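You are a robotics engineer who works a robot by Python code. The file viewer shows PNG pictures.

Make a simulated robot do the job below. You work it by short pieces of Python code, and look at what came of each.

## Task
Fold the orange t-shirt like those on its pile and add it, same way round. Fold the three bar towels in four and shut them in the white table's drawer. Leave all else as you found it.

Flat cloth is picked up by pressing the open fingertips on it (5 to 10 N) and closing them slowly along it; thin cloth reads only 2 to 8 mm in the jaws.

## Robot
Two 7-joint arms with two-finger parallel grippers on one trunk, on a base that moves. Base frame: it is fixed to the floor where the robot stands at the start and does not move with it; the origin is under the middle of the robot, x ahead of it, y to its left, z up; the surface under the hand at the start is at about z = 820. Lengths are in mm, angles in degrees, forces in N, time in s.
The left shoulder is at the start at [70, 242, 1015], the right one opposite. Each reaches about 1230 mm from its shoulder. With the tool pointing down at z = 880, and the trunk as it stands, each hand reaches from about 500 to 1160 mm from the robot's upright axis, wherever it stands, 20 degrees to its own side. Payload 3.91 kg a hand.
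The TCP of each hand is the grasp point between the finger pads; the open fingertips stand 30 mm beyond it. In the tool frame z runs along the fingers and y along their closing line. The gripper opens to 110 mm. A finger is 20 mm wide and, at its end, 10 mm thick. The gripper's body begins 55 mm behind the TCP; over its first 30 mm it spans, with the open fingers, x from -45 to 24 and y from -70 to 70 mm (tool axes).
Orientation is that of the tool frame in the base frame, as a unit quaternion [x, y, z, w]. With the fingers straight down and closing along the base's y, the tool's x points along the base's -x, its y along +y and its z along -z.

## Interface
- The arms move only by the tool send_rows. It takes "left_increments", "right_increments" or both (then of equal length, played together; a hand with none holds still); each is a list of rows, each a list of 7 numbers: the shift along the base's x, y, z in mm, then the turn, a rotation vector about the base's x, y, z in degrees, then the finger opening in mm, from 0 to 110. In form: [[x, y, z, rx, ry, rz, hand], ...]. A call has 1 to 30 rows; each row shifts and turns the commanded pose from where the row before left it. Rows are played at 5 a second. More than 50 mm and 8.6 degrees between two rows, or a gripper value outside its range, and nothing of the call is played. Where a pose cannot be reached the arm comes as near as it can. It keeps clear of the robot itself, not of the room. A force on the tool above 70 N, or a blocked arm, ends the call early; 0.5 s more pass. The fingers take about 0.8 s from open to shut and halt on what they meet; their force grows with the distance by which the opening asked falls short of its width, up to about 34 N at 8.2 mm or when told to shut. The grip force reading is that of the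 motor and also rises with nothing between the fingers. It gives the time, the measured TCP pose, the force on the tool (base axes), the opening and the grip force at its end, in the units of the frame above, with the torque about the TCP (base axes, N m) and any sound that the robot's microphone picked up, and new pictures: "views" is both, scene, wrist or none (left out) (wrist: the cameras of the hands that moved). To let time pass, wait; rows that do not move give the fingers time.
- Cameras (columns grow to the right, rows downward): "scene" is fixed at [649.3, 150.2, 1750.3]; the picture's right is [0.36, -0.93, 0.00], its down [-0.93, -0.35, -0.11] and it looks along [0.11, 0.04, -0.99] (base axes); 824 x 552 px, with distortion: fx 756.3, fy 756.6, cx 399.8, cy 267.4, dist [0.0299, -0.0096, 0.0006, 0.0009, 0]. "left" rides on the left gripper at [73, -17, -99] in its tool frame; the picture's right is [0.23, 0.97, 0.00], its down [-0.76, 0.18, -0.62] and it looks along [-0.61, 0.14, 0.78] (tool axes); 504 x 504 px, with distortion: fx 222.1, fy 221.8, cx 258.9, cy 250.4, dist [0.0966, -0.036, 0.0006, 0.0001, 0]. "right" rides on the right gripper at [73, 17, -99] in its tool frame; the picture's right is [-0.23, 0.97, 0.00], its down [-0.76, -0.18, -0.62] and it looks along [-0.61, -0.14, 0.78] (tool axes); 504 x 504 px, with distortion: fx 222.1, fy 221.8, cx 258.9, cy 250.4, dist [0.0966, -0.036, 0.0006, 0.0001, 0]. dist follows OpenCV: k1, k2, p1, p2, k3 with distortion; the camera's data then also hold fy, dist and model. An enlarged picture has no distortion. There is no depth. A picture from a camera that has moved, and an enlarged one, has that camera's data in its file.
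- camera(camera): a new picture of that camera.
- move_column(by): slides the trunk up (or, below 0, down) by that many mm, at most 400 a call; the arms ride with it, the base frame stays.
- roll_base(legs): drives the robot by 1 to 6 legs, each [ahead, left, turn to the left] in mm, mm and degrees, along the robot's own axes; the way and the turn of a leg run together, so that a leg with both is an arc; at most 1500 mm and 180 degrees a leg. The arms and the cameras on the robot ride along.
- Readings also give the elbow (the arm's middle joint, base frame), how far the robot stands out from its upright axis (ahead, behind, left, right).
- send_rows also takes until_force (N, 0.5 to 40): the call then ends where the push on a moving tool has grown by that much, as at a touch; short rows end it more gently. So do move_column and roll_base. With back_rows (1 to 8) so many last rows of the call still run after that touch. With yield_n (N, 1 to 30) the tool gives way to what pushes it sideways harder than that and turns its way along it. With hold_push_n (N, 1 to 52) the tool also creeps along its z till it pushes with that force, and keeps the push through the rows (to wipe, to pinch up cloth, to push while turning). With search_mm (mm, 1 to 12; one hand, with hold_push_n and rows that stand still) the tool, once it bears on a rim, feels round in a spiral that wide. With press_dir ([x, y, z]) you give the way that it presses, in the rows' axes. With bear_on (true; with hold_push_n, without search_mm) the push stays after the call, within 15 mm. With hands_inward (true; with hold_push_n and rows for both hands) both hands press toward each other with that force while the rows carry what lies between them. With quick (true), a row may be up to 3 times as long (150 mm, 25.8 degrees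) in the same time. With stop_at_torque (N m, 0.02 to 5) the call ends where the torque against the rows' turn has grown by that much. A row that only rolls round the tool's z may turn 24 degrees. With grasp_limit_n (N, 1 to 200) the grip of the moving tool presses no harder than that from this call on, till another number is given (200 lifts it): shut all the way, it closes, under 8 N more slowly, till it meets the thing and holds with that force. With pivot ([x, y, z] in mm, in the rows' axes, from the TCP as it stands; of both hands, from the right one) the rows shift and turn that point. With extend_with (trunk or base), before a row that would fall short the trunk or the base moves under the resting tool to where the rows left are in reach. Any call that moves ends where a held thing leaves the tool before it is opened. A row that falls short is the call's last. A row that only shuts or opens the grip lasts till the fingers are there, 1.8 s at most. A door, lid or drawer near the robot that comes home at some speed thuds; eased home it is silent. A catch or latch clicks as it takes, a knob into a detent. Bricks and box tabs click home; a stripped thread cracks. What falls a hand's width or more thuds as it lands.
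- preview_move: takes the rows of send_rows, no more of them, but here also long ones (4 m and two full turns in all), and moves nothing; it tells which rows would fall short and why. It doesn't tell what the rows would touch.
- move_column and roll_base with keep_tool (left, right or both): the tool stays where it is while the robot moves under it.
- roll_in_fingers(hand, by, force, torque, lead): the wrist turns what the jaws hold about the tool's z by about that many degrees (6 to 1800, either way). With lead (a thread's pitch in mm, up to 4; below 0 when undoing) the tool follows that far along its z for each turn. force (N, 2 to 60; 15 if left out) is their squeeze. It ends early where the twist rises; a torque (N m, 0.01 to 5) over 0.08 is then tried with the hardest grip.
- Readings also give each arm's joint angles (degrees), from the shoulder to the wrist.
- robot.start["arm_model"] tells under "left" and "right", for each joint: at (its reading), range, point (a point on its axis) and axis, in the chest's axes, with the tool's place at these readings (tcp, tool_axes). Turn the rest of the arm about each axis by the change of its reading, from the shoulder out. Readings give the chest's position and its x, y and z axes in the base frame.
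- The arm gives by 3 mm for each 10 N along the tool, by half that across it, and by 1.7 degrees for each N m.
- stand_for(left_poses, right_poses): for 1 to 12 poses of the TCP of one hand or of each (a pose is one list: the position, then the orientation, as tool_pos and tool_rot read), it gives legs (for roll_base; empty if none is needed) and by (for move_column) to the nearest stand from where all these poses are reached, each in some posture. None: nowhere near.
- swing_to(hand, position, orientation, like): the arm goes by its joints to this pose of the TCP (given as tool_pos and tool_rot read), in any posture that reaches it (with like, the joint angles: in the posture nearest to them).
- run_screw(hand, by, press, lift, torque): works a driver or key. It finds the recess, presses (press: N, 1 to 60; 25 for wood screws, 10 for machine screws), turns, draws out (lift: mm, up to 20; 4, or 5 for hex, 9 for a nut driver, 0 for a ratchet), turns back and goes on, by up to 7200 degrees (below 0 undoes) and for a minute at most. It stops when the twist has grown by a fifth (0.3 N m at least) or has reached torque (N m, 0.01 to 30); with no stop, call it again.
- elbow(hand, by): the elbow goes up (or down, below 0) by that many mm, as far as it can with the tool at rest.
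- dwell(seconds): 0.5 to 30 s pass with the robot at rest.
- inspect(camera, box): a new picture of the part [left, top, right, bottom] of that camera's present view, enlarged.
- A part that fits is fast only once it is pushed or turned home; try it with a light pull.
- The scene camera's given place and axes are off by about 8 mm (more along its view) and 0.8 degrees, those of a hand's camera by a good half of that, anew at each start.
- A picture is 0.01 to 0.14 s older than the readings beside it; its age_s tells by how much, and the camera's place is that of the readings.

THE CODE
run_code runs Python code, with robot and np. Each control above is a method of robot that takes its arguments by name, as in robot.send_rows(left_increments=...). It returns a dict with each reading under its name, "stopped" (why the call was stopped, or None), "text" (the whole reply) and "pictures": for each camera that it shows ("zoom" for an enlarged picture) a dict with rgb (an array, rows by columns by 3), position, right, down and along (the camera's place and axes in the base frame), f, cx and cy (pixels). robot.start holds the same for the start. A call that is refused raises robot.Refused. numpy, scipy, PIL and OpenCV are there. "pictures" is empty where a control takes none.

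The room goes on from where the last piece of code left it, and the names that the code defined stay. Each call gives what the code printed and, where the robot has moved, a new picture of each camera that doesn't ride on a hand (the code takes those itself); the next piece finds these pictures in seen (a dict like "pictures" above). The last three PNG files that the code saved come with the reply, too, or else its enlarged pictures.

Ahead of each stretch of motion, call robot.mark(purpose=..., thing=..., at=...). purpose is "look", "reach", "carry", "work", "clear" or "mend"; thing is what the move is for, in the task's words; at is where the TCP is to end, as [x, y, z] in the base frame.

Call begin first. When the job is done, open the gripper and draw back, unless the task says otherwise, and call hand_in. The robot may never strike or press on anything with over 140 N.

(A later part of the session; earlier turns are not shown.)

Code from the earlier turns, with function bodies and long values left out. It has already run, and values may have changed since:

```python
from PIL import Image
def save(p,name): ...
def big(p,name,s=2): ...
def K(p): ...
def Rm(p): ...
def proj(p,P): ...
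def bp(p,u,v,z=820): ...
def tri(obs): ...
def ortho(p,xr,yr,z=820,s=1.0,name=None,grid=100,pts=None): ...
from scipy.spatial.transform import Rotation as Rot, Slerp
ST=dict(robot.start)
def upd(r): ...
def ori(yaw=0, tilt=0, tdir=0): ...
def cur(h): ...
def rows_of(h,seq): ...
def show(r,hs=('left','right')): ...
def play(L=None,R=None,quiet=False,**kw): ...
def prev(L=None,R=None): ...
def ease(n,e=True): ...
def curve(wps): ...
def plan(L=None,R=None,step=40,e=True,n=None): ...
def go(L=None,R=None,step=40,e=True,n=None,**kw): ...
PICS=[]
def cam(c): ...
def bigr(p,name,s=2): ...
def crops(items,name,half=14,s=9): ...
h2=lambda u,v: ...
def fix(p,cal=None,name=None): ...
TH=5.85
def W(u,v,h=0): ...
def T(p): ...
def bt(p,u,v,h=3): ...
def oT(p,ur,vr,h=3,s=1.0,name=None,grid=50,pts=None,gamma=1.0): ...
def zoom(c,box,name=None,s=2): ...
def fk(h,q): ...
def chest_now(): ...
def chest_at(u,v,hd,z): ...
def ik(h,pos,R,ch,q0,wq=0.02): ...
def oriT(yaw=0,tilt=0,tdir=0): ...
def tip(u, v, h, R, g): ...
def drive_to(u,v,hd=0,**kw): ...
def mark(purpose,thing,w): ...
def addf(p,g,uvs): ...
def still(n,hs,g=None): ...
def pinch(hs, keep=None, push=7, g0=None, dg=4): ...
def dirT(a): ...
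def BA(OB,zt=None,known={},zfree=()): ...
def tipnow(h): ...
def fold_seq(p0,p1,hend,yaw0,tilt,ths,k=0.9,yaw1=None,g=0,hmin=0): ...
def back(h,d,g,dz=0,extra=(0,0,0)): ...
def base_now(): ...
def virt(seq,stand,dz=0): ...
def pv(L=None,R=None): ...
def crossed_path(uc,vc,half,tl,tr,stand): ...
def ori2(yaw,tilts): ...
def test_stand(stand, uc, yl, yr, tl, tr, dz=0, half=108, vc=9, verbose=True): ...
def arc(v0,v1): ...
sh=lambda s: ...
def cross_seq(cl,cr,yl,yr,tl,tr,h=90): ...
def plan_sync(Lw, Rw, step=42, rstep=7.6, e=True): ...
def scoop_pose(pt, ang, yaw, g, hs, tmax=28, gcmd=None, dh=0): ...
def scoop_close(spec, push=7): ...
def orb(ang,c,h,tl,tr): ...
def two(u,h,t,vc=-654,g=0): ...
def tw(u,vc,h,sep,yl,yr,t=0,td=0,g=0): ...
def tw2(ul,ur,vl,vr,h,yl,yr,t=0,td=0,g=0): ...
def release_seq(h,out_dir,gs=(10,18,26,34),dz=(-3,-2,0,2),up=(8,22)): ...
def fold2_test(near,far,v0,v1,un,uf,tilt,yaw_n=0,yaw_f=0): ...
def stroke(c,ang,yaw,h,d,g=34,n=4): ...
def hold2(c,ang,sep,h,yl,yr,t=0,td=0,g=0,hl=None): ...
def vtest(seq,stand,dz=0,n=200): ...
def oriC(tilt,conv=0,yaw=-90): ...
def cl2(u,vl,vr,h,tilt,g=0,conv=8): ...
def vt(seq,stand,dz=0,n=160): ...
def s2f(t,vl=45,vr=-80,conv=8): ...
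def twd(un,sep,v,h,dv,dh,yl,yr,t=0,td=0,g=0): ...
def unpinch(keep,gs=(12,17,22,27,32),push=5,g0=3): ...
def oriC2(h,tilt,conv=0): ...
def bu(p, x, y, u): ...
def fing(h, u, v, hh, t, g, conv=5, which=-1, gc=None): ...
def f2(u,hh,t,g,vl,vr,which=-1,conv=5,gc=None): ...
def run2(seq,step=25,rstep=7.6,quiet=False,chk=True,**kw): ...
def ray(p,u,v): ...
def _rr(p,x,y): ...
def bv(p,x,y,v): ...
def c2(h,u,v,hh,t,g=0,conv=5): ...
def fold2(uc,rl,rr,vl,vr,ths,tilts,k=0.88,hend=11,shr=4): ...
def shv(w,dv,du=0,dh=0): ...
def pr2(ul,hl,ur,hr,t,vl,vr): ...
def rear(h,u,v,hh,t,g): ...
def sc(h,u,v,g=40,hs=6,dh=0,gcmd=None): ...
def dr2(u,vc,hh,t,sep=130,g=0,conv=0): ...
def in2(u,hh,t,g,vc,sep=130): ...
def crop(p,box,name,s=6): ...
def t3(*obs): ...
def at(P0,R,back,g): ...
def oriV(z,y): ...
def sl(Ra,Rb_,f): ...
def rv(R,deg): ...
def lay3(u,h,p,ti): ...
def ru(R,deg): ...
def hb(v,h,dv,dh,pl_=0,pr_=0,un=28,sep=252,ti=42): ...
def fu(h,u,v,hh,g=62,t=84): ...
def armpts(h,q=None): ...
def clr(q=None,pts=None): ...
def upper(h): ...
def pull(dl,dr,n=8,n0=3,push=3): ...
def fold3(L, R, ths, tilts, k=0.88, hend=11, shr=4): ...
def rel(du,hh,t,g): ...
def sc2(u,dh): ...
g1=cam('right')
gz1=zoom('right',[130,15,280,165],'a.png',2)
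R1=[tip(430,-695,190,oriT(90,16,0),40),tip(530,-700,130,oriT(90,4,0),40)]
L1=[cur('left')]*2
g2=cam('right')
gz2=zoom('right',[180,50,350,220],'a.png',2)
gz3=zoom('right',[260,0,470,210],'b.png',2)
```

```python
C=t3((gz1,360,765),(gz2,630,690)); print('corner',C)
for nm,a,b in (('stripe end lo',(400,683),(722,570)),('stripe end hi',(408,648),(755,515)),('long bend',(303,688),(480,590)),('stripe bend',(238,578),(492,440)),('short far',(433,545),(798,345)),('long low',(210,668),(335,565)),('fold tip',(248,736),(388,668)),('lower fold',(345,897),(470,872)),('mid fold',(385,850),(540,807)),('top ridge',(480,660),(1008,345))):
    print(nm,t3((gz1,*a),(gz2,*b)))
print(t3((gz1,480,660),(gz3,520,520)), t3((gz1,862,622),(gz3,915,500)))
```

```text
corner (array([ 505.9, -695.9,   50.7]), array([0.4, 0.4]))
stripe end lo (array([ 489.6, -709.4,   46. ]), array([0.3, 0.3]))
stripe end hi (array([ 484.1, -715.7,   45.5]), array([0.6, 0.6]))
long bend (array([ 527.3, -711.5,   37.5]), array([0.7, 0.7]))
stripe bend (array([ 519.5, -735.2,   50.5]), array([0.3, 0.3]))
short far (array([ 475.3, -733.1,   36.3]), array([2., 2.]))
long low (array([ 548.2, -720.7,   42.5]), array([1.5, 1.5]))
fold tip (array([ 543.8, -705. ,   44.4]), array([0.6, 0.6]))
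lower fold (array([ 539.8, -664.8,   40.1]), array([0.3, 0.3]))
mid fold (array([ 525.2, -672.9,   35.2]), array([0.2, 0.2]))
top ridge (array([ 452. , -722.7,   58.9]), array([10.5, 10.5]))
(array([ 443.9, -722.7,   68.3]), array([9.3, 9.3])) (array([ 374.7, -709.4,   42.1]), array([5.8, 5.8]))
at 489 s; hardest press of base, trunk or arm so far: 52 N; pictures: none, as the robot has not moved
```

```python
RG=oriT(0,55,-88); PG=np.array([506.5,-718,49.])
print(np.round(Rot.from_euler('z',-TH,degrees=True).apply(RG.as_matrix().T),2))
Rc=cur('right')[1]
R1=[tip(514,-668,118,sl(Rc,RG,0.6),40),at(PG,RG,48,40)]
mark('reach','grey bar towel',at(PG,RG,0,40))
r=run2([(cur('left'),w) for w in R1],step=25)
g3=cam('right'); big(g3,'a.png',2); gz4=zoom('right',[170,110,340,280],'b.png',2)
```

```text
[[-1.  -0.  -0. ]
 [ 0.   0.6 -0.8]
 [ 0.  -0.8 -0.6]]
t 492.2 stopped None
  left [679.2, 83.6, 1119.9] F [-0.1, -0.5, -0.3] open 40.2 gf 0.0 J [89.8, 26.7, -77.9, 121.9, 95.6, -100.0, 5.6] elb [628.0, 577.0, 1224.0]
  right [1056.8, -431.3, 913.3] F [0.4, 0.4, -0.8] open 39.8 gf 0.1 J [81.7, 50.4, -97.3, 78.7, 38.7, -102.4, 30.2] elb [607.0, -520.0, 1159.0]
  >> left joints allow a turn about the tool's z of: [170.0, -170.0] | right joints allow a turn about the tool's z of: [200.0, -210.0] | hardest press of base, trunk or arm so far: 52 N | stops so far: 2
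at 492 s; hardest press of base, trunk or arm so far: 52 N; pictures: scene, a.png, b.png
```

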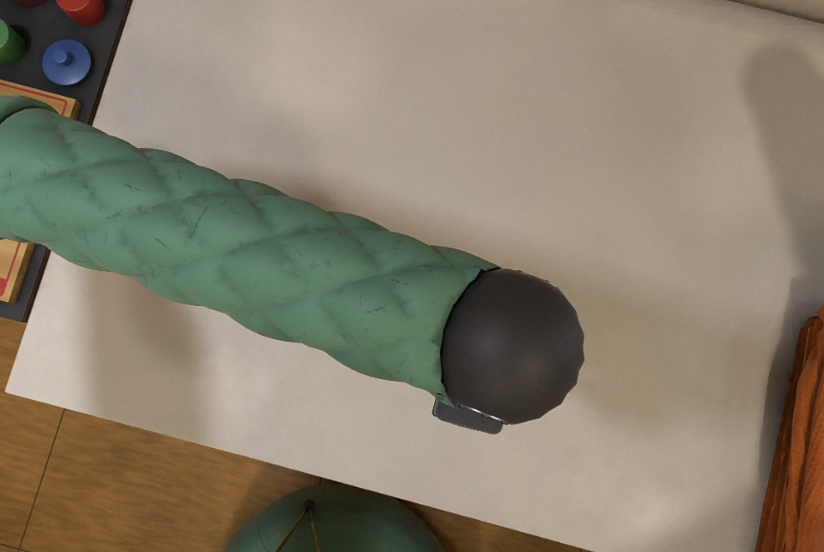

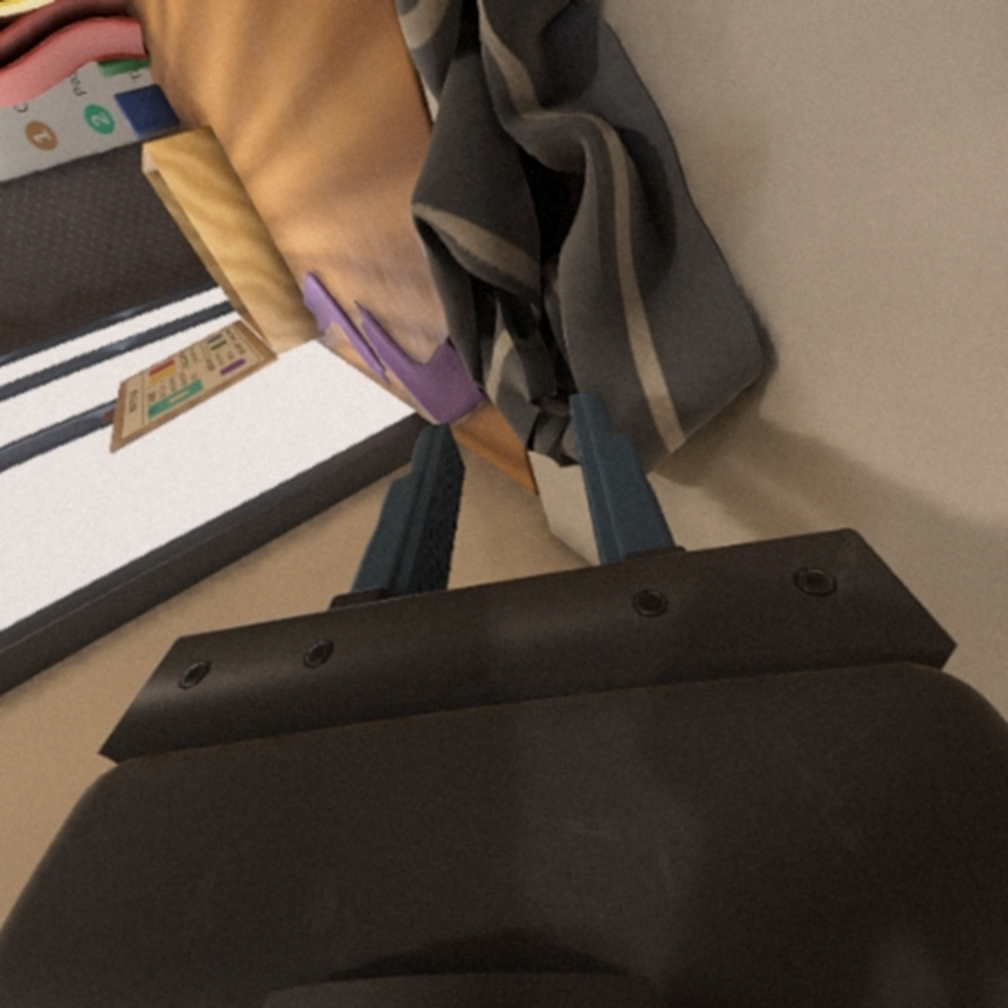

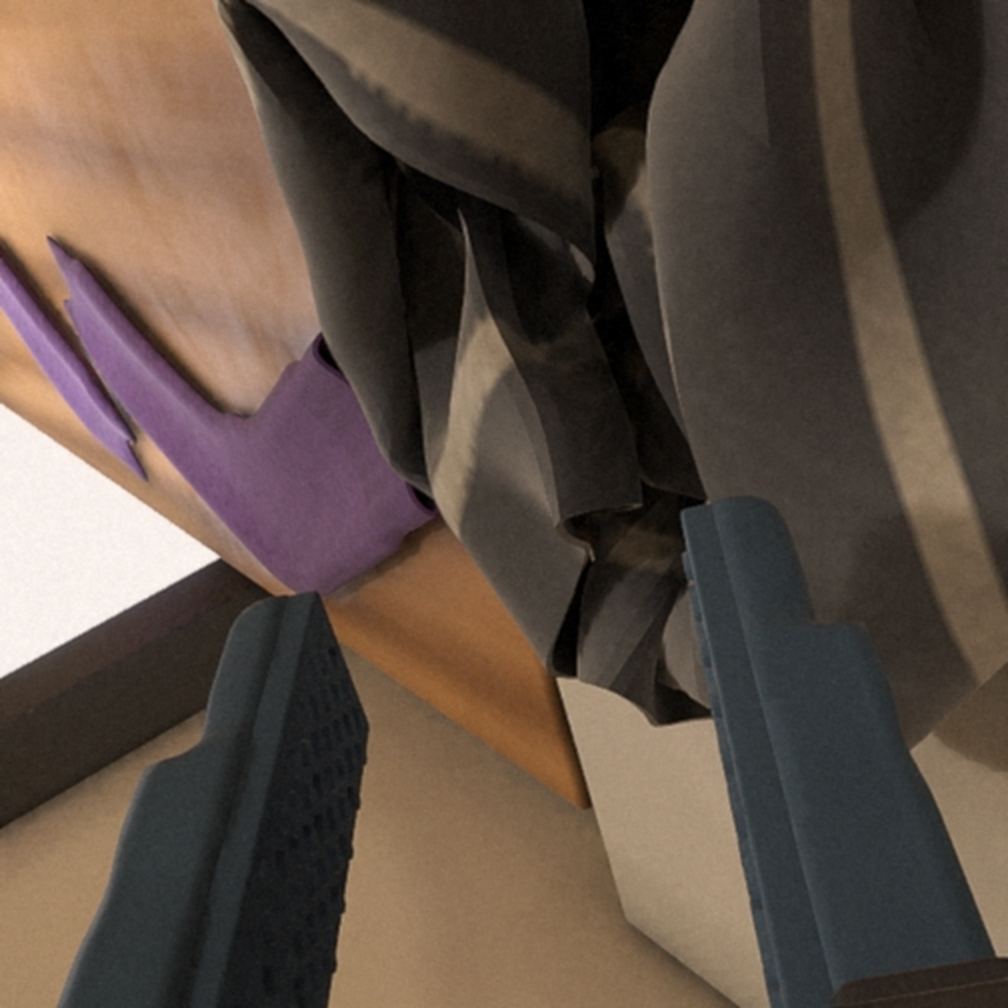

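```python
def pj(p,q): return np.round((proj(fix(p),W(*q)[None])[0]+0.25)*2)
for nm,q in (('corner',C[0]),('stripe end',(487,-712,46)),('stripe bend',(519.5,-735,50.5)),('fold tip',(543.8,-705,44.4)),('mid fold',(525,-673,35)),('lower fold',(540,-665,40))): print(nm,pj(gz4,q))
print(t3((gz1,360,765),(gz2,630,690),(gz4,558,522)))
def tool_c(h,q):
    p,R,_=cur(h); return np.round(R.inv().apply(W(*q)-p)-np.array([0,0,30]),1)
print('corner in tool',tool_c('right',C[0]))
for u in (490,497,504,511,518): 
    q=bu(gz4,*h2(640,505),u); print(u,np.round(q,1),tool_c('right',q),pj(gz2,q),pj(gz1,q))
```

```text
corner [602. 494.]
stripe end [524. 316.]
stripe bend [468. 508.]
fold tip [648. 681.]
mid fold [832. 615.]
lower fold [860. 747.]
(array([ 505.4, -697.1,   55.1]), array([2.9, 0.9, 2.7]))
corner in tool [-0.8 10.8 28.8]
490 [ 490.  -663.9   66.8] [14.2 15.8 -7. ] [762. 902.] [424. 927.]
497 [ 497.  -674.9   59.4] [ 7.6 15.7  6.4] [707. 827.] [403. 868.]
504 [ 504.  -686.    51.9] [ 0.9 15.5 19.9] [652. 753.] [381. 810.]
511 [ 511.  -697.    44.5] [-5.7 15.3 33.4] [596. 678.] [359. 752.]
518 [ 518.  -708.    37.1] [-12.3  15.2  46.9] [541. 603.] [338. 695.]
at 492 s; hardest press of base, trunk or arm so far: 52 N; pictures: none, as the robot has not moved
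```

```python
def zg(c,box,name,g=0.55):
    z=robot.inspect(camera=c,box=[int(b) for b in box])['pictures']['zoom']; z['name']=c
    im=(255*(np.asarray(z['rgb'])/255.)**g).astype(np.uint8); Image.fromarray(im).resize((im.shape[1]*2,im.shape[0]*2),Image.LANCZOS).save(name); return z
gz5=zg('right',[220,135,310,225],'a.png')
im=(255*(np.asarray(gz2['rgb'])/255.)**0.5).astype(np.uint8); Image.fromarray(im).crop((200,130,460,420)).resize((1040,1160),Image.LANCZOS).save('b.png')
im=(255*(np.asarray(gz1['rgb'])/255.)**0.5).astype(np.uint8); Image.fromarray(im).crop((90,230,290,440)).resize((1000,1050),Image.LANCZOS).save('c.png')
```

```text
at 492 s; hardest press of base, trunk or arm so far: 52 N; pictures: a.png, b.png, c.png
```

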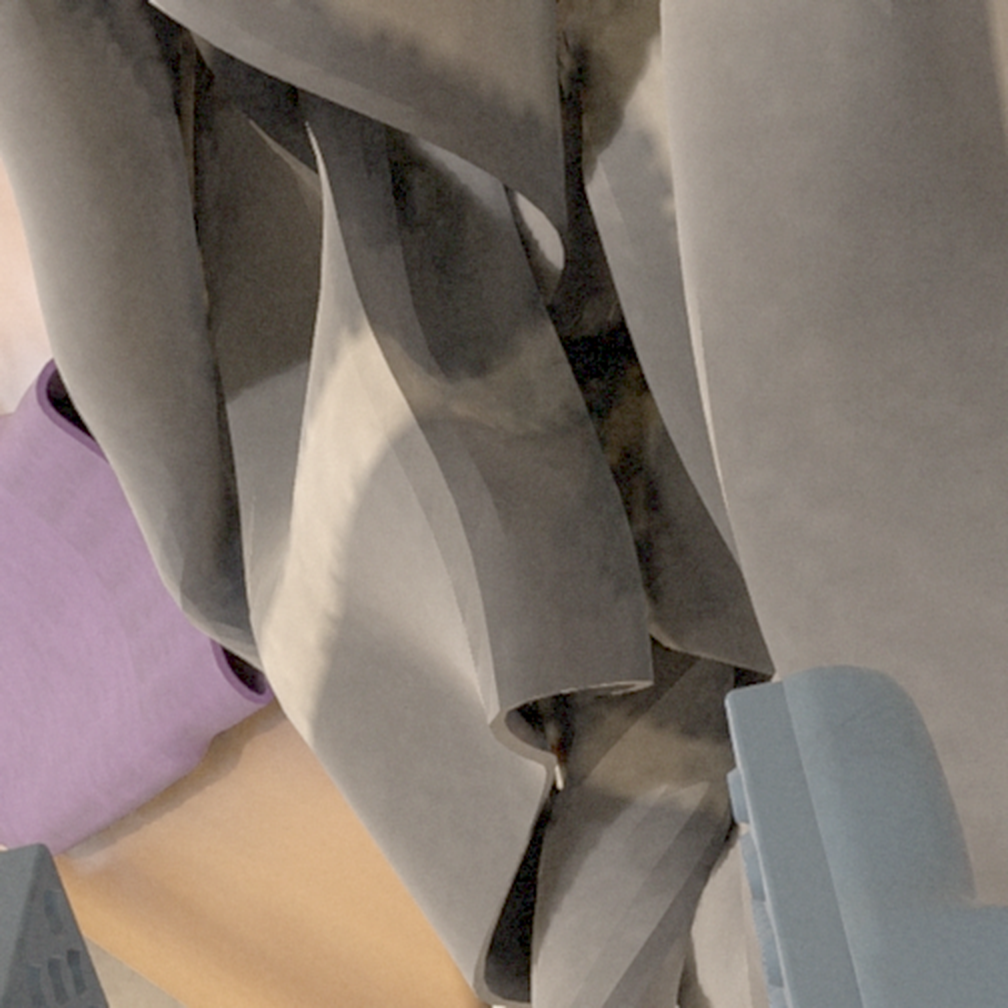

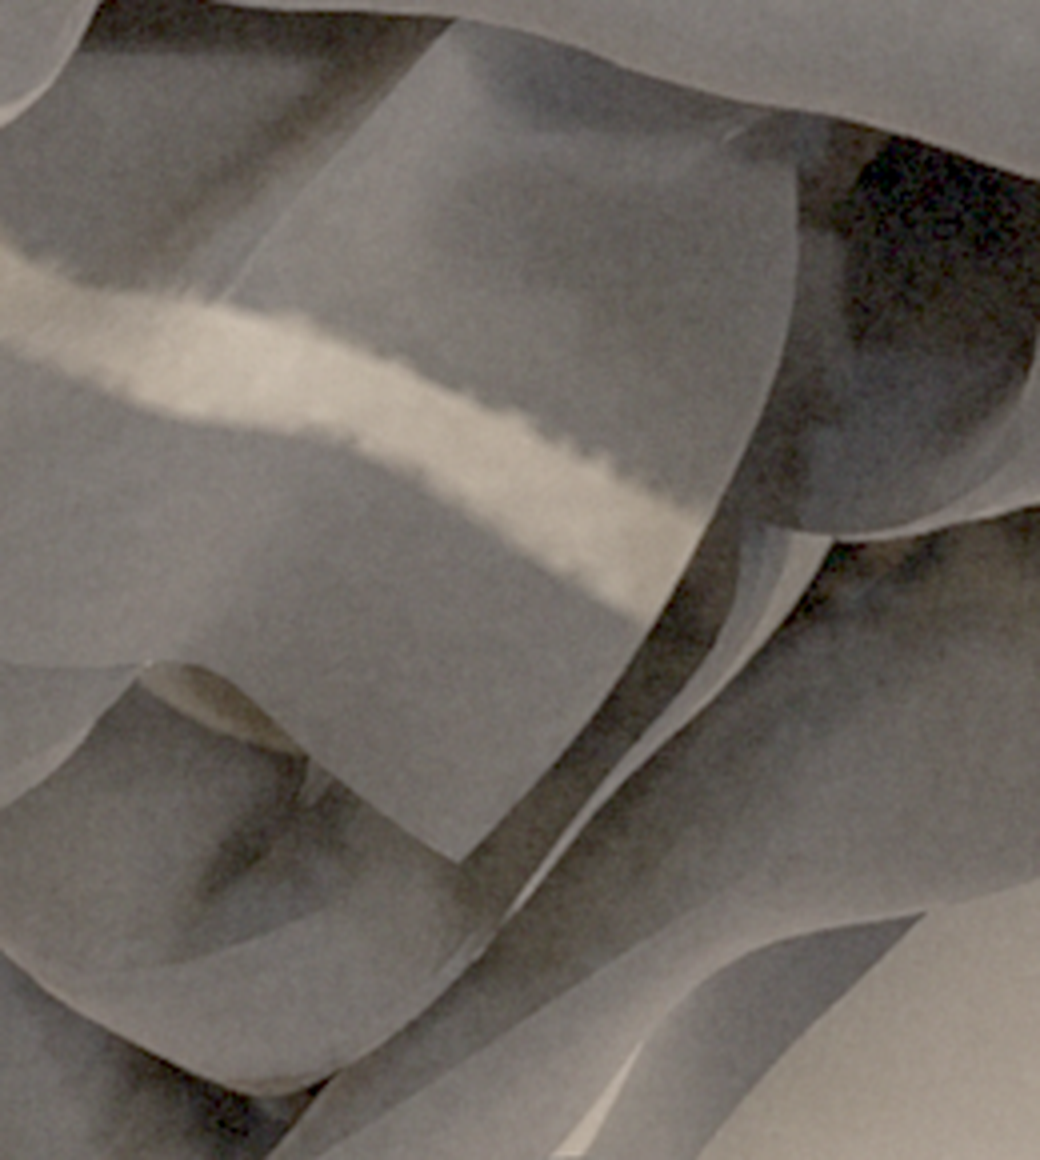

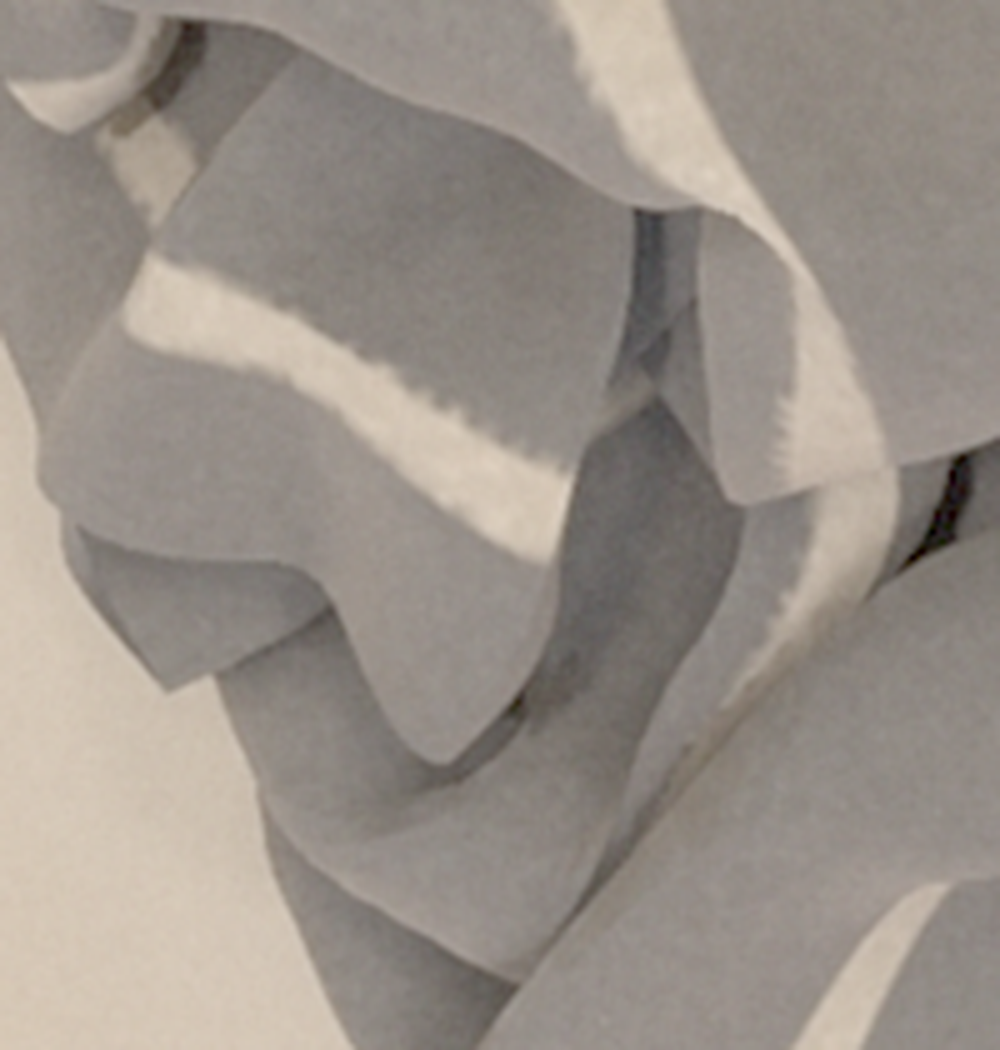

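```python
im=(255*(np.asarray(gz2['rgb'])/255.)**0.5).astype(np.uint8); Image.fromarray(im).crop((15,30,255,350)).resize((960,1280),Image.LANCZOS).save('a.png')
im=(255*(np.asarray(gz1['rgb'])/255.)**0.5).astype(np.uint8); Image.fromarray(im).crop((40,150,180,390)).resize((700,1200),Image.LANCZOS).save('b.png')
for nm,a,b in (('A',(135,490),(72,350)),('B',(115,397),(135,188)),('C',(187,343),(262,115))): print(nm,t3((gz1,*a),(gz2,*b)))
print([ (i,p['name'],np.round(T(p['position']))) for i,p in enumerate(PICS) if p['name']!='scene' and T(p['position'])[1]<-450 and T(p['position'])[0]>250])
```

```text
A (array([ 589. , -755.2,    6.1]), array([0.1, 0.1]))
B (array([ 566.4, -772.7,   20.1]), array([0.9, 0.9]))
C (array([ 546.7, -777.1,   11.7]), array([0.4, 0.4]))
[(43, 'left', array([ 305., -473.,  536.])), (44, 'right', array([ 343., -688.,  540.])), (53, 'right', array([ 329., -758.,  184.])), (54, 'left', array([ 251., -533.,  340.])), (55, 'right', array([ 251., -759.,  340.])), (57, 'right', array([ 480., -588.,  341.])), (59, 'right', array([ 409., -597.,  577.])), (215, 'right', array([ 503., -775.,  258.])), (216, 'right', array([ 427., -566.,  134.]))]
at 492 s; hardest press of base, trunk or arm so far: 52 N; pictures: a.png, b.png
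```

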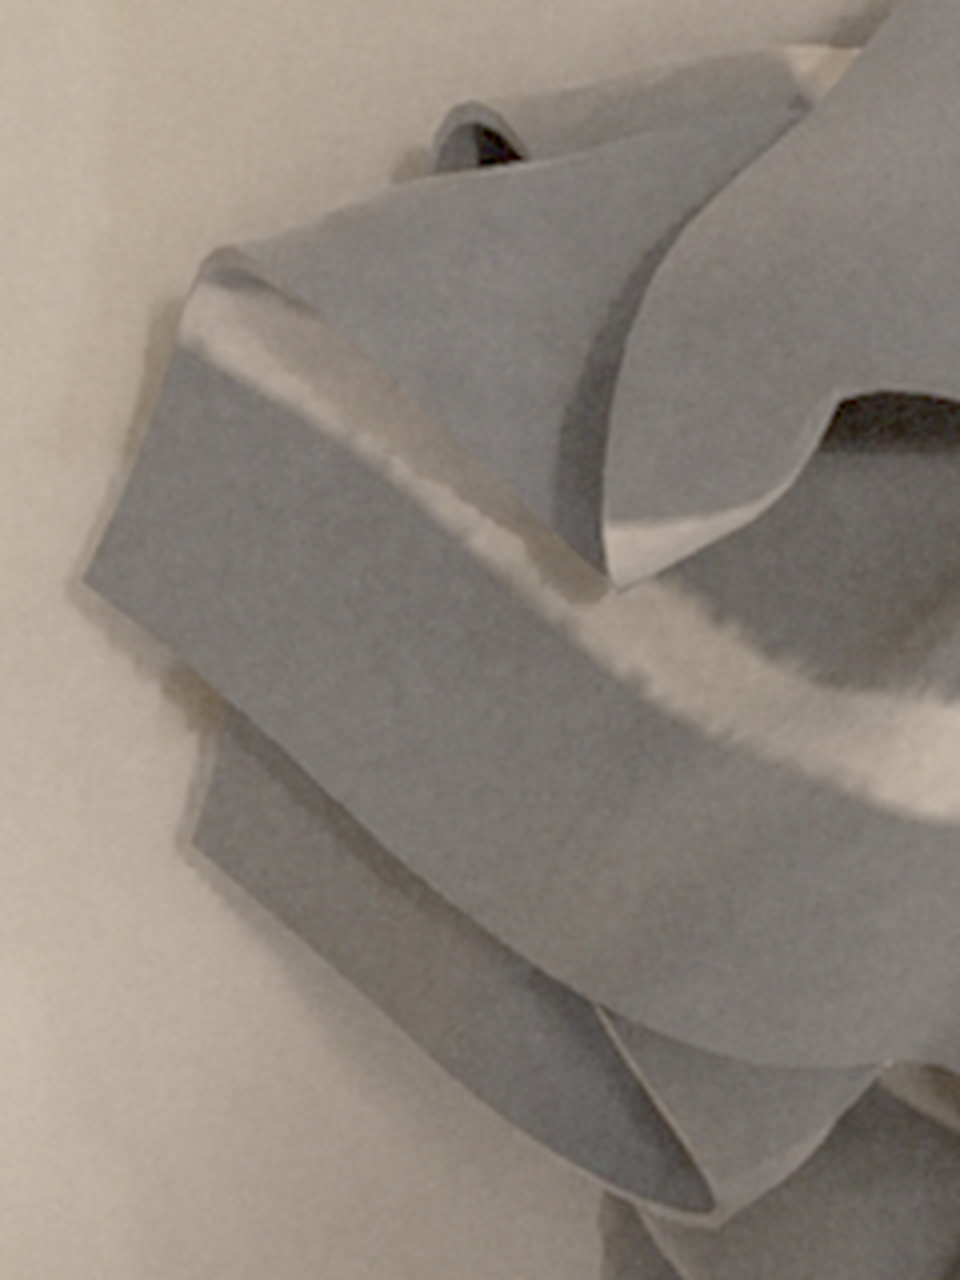

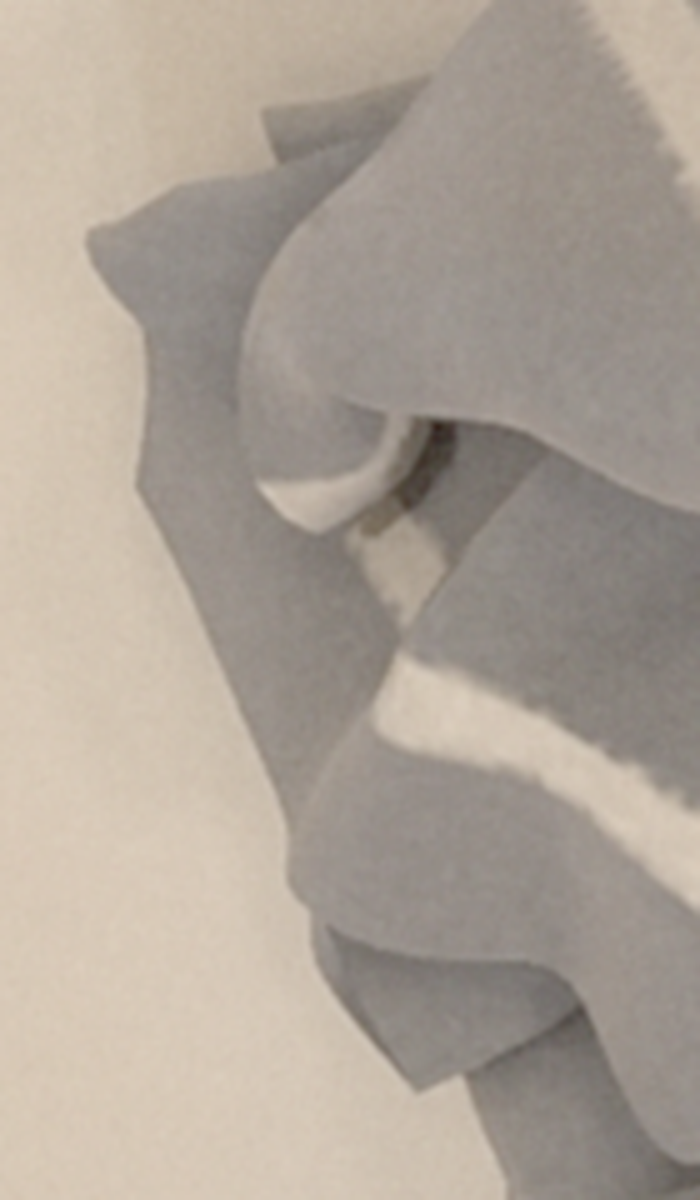

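```python
PG2=PG+np.array([0,0.57,-0.82])*2.5
r=run2([(cur('left'),at(PG2,RG,2,40))],step=14,quiet=True); print(r['stopped'],ST['right_force'])
gz6=zg('right',[180,130,340,290],'a.png',0.7)
```

```text
None [0.2, 0.8, -0.4]
at 494 s; hardest press of base, trunk or arm so far: 52 N; pictures: scene, a.png
```

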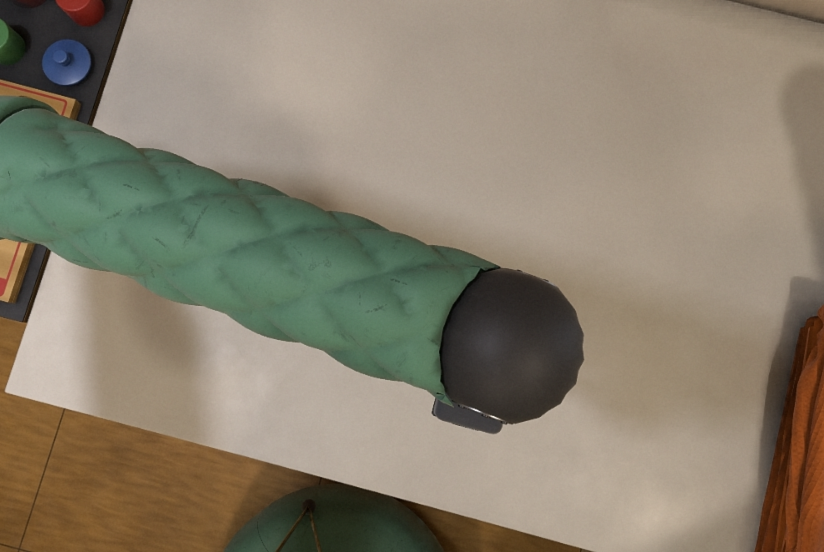

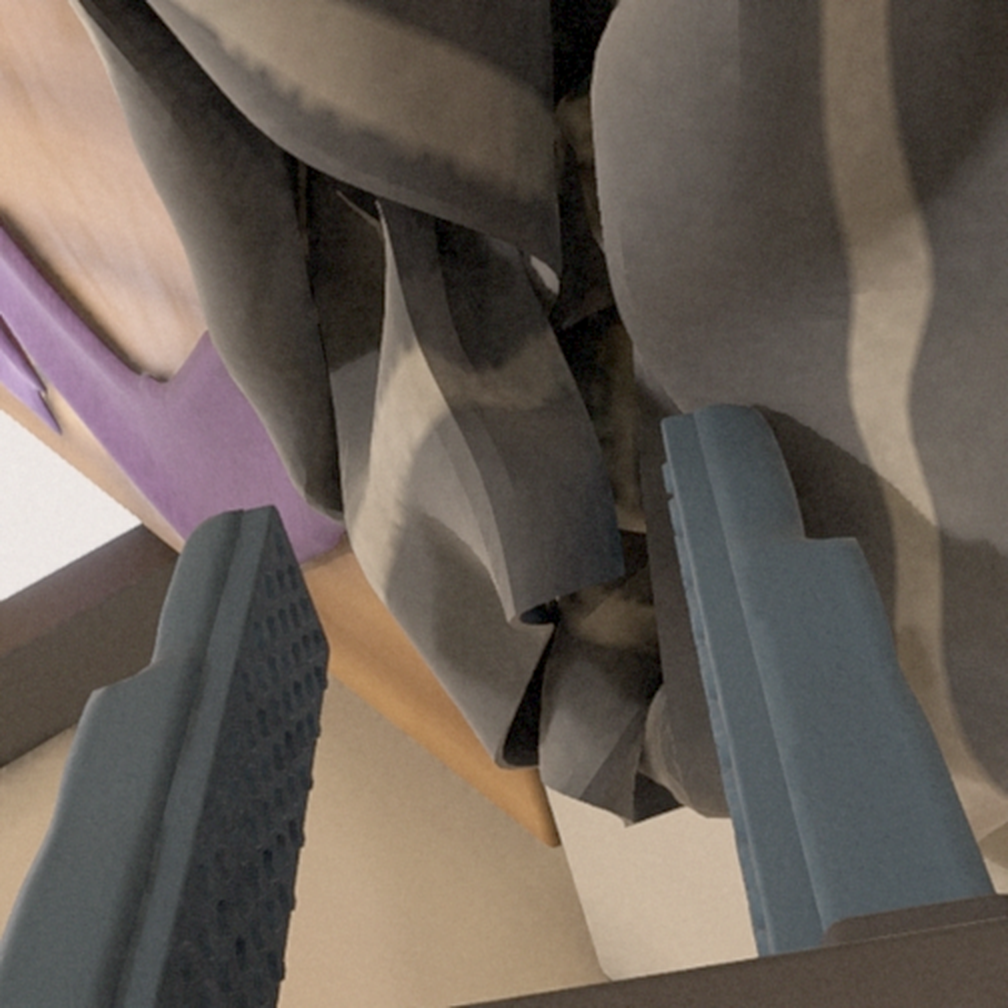

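```python
def on_tool_x(p,x,y,h,xt=0):
    a,d=_rr(p,*h2(x,y)); a=tool_c(h,a*1.0); 
    a0,d0=_rr(p,*h2(x,y)); b=tool_c(h,a0+d0/np.linalg.norm(d0)*100); dd=b-a
    return np.round(a+dd*(xt-a[0])/dd[0],1)
for xt in (-6,-1,4): print(xt,on_tool_x(gz6,512,620,'right',xt),on_tool_x(gz6,622,572,'right',xt))
print('finger check',on_tool_x(gz6,275,507,'right',10),on_tool_x(gz6,662,418,'right',10))
```

```text
-6 [-6.   0.9 -7.8] [-6.  12.9 -2.8]
-1 [ -1.    1.9 -15.4] [ -1.   13.2 -10.7]
4 [  4.    2.9 -23. ] [  4.   13.5 -18.6]
finger check [ 10.  -20.4  -2.9] [10.  19.8 -1.6]
at 494 s; hardest press of base, trunk or arm so far: 52 N; pictures: none, as the robot has not moved
```

```python
y=Rot.from_euler('z',-TH,degrees=True).apply(RG.apply([0,1,0]))
P3=PG2+y*4
r=play(R=[at(PG2+y*1.5,RG,1,28),at(PG2+y*3,RG,0,16),at(P3,RG,0,6),at(P3,RG,0,0),at(P3,RG,0,0)])
gz7=zg('right',[180,130,340,290],'a.png',0.7)
```

```text
t 494.9 stopped None
  right [1063.0, -467.4, 880.9] F [0.1, 0.8, -0.3] open 2.3 gf 34.0 J [80.3, 50.7, -98.7, 74.9, 38.0, -97.8, 29.7] elb [603.0, -522.0, 1149.0]
  >> right joints allow a turn about the tool's z of: [200.0, -210.0] | hardest press of base, trunk or arm so far: 52 N | stops so far: 2
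at 495 s; hardest press of base, trunk or arm so far: 52 N; pictures: scene, a.png
```

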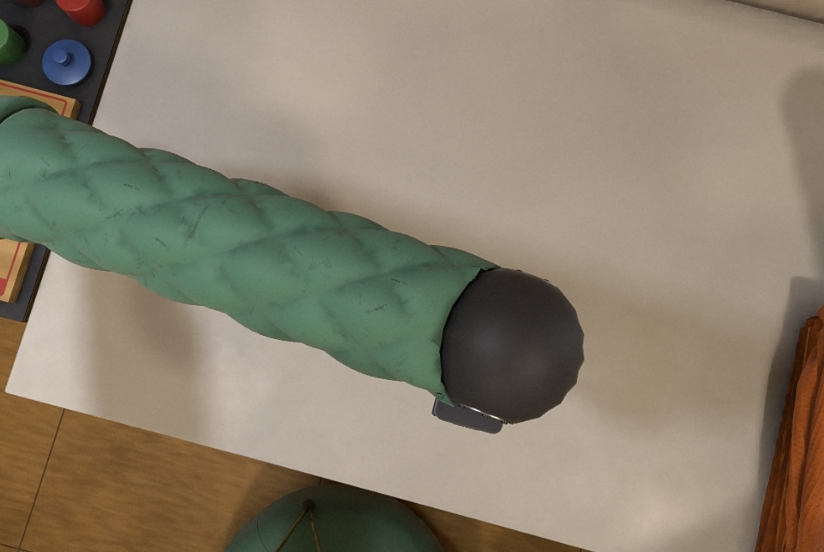

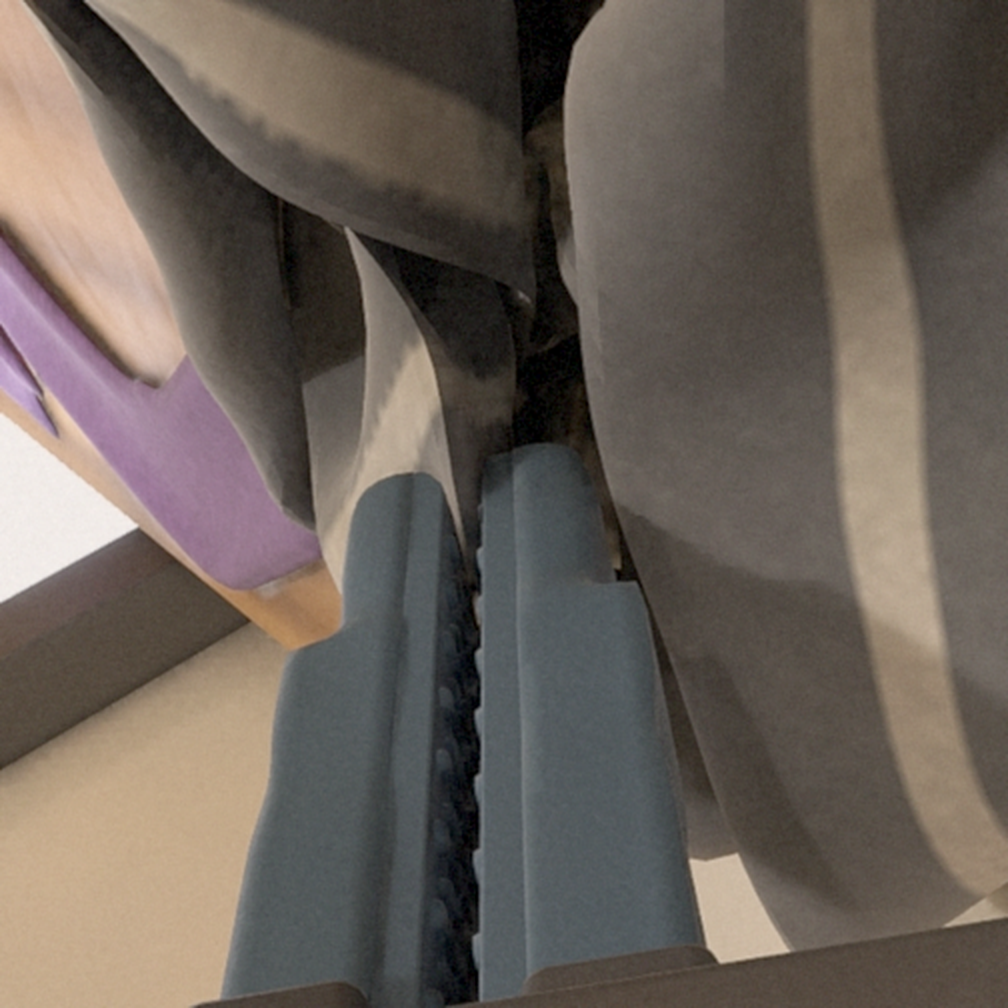

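```python
Lc=cur('left')[1]; LL=oriT(-90,80,-88)
R1=[tip(514,-704,140,oriT(0,42,-88),0),tip(516,-680,310,oriT(12,18,-88),0),tip(508,-610,480,oriT(42,4,-88),0),tip(470,-430,545,oriT(72),0),tip(429,-288,550,oriT(90),0)]
L1=[tip(190,-95,275,sl(Lc,LL,0.04),40),tip(230,-60,290,sl(Lc,LL,0.2),40),tip(300,-15,315,sl(Lc,LL,0.5),40),tip(380,10,340,sl(Lc,LL,0.8),40),tip(429,12,350,LL,40)]
mark('carry','grey bar towel',R1[-1])
r=run2(list(zip(L1,R1))[:3],step=36)
p=cam('right'); big(p,'a.png',2)
```

```text
t 499.1 stopped None
  left [786.3, 203.7, 1157.6] F [-0.4, -0.3, -0.4] open 40.2 gf 0.0 J [74.8, 45.6, -60.2, 116.5, 101.3, -73.5, -21.7] elb [506.0, 718.0, 1129.0]
  right [1057.1, -384.7, 1330.7] F [0.4, 0.5, -0.7] open 2.3 gf 33.7 J [110.9, 49.3, -89.7, 64.6, 91.4, -110.7, -27.0] elb [593.0, -513.0, 1353.0]
  >> left joints allow a turn about the tool's z of: [150.0, -200.0] | right joints allow a turn about the tool's z of: [200.0, -140.0] | hardest press of base, trunk or arm so far: 52 N | stops so far: 2
at 500 s; hardest press of base, trunk or arm so far: 52 N; pictures: scene, a.png
```

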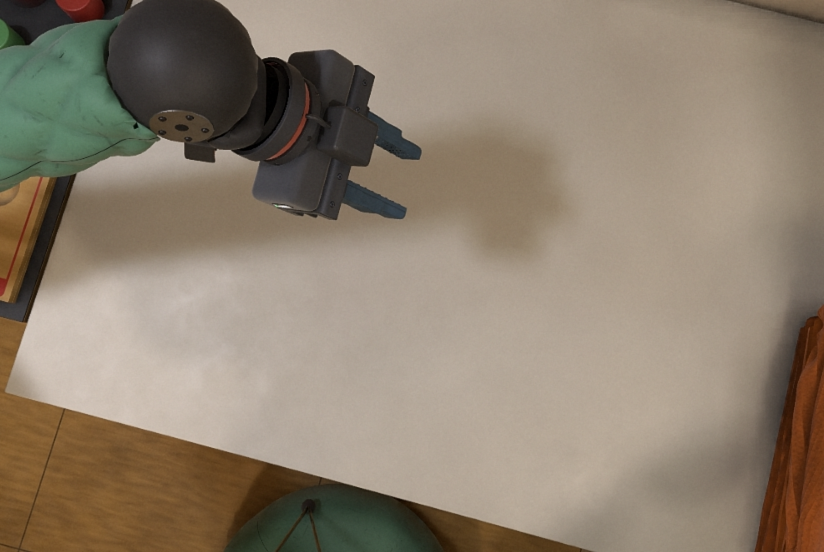

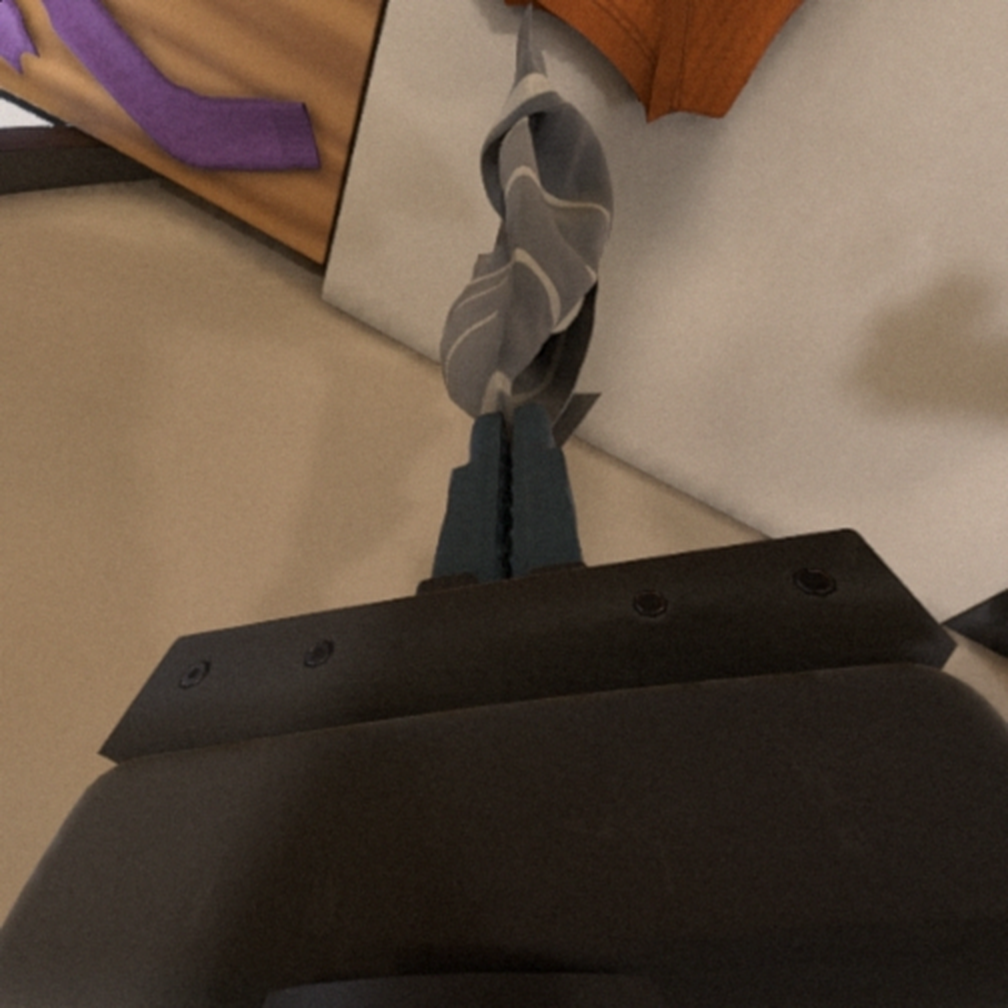

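```python
R2=[tip(474,-440,525,oriT(72,12,0),0),tip(429,-288,535,oriT(90,18,0),0)]
r=run2(list(zip(L1[3:],R2)),step=40)
r=drive_to(-610,-17); print(tipnow('right'),tipnow('left'),clr())
robot.dwell(seconds=0.5)
h1=cam('left'); big(h1,'a.png',2); hr1=cam('right'); big(hr1,'b.png',2); hs1=cam('scene'); big(hs1,'c.png',2)
```

```text
t 505.5 stopped None
  left [910.9, 253.2, 1175.6] F [-0.6, -0.2, -0.8] open 40.2 gf 0.0 J [57.2, 40.6, -42.7, 99.2, 123.9, -56.4, -51.8] elb [491.0, 686.0, 1010.0]
  right [936.0, -76.1, 1383.3] F [0.1, 0.6, -0.7] open 2.3 gf 33.8 J [112.1, 44.0, -81.7, 95.4, 94.0, -100.5, -37.9] elb [616.0, -474.0, 1379.0]
  >> left joints allow a turn about the tool's z of: [130.0, -250.0] | right joints allow a turn about the tool's z of: [210.0, -130.0] | hardest press of base, trunk or arm so far: 52 N | stops so far: 2
leg [-218.75617935250605, 47.37270949385616, 0.25] now [-613.7  -13.3    0. ] -0.25 None
[ 209.5 -237.7  534.7] [209.4  62.1 350.8] (531, array([-153., -605.,  557.]), 557)
at 511 s; hardest press of base, trunk or arm so far: 52 N; pictures: scene, a.png, b.png, c.png
```

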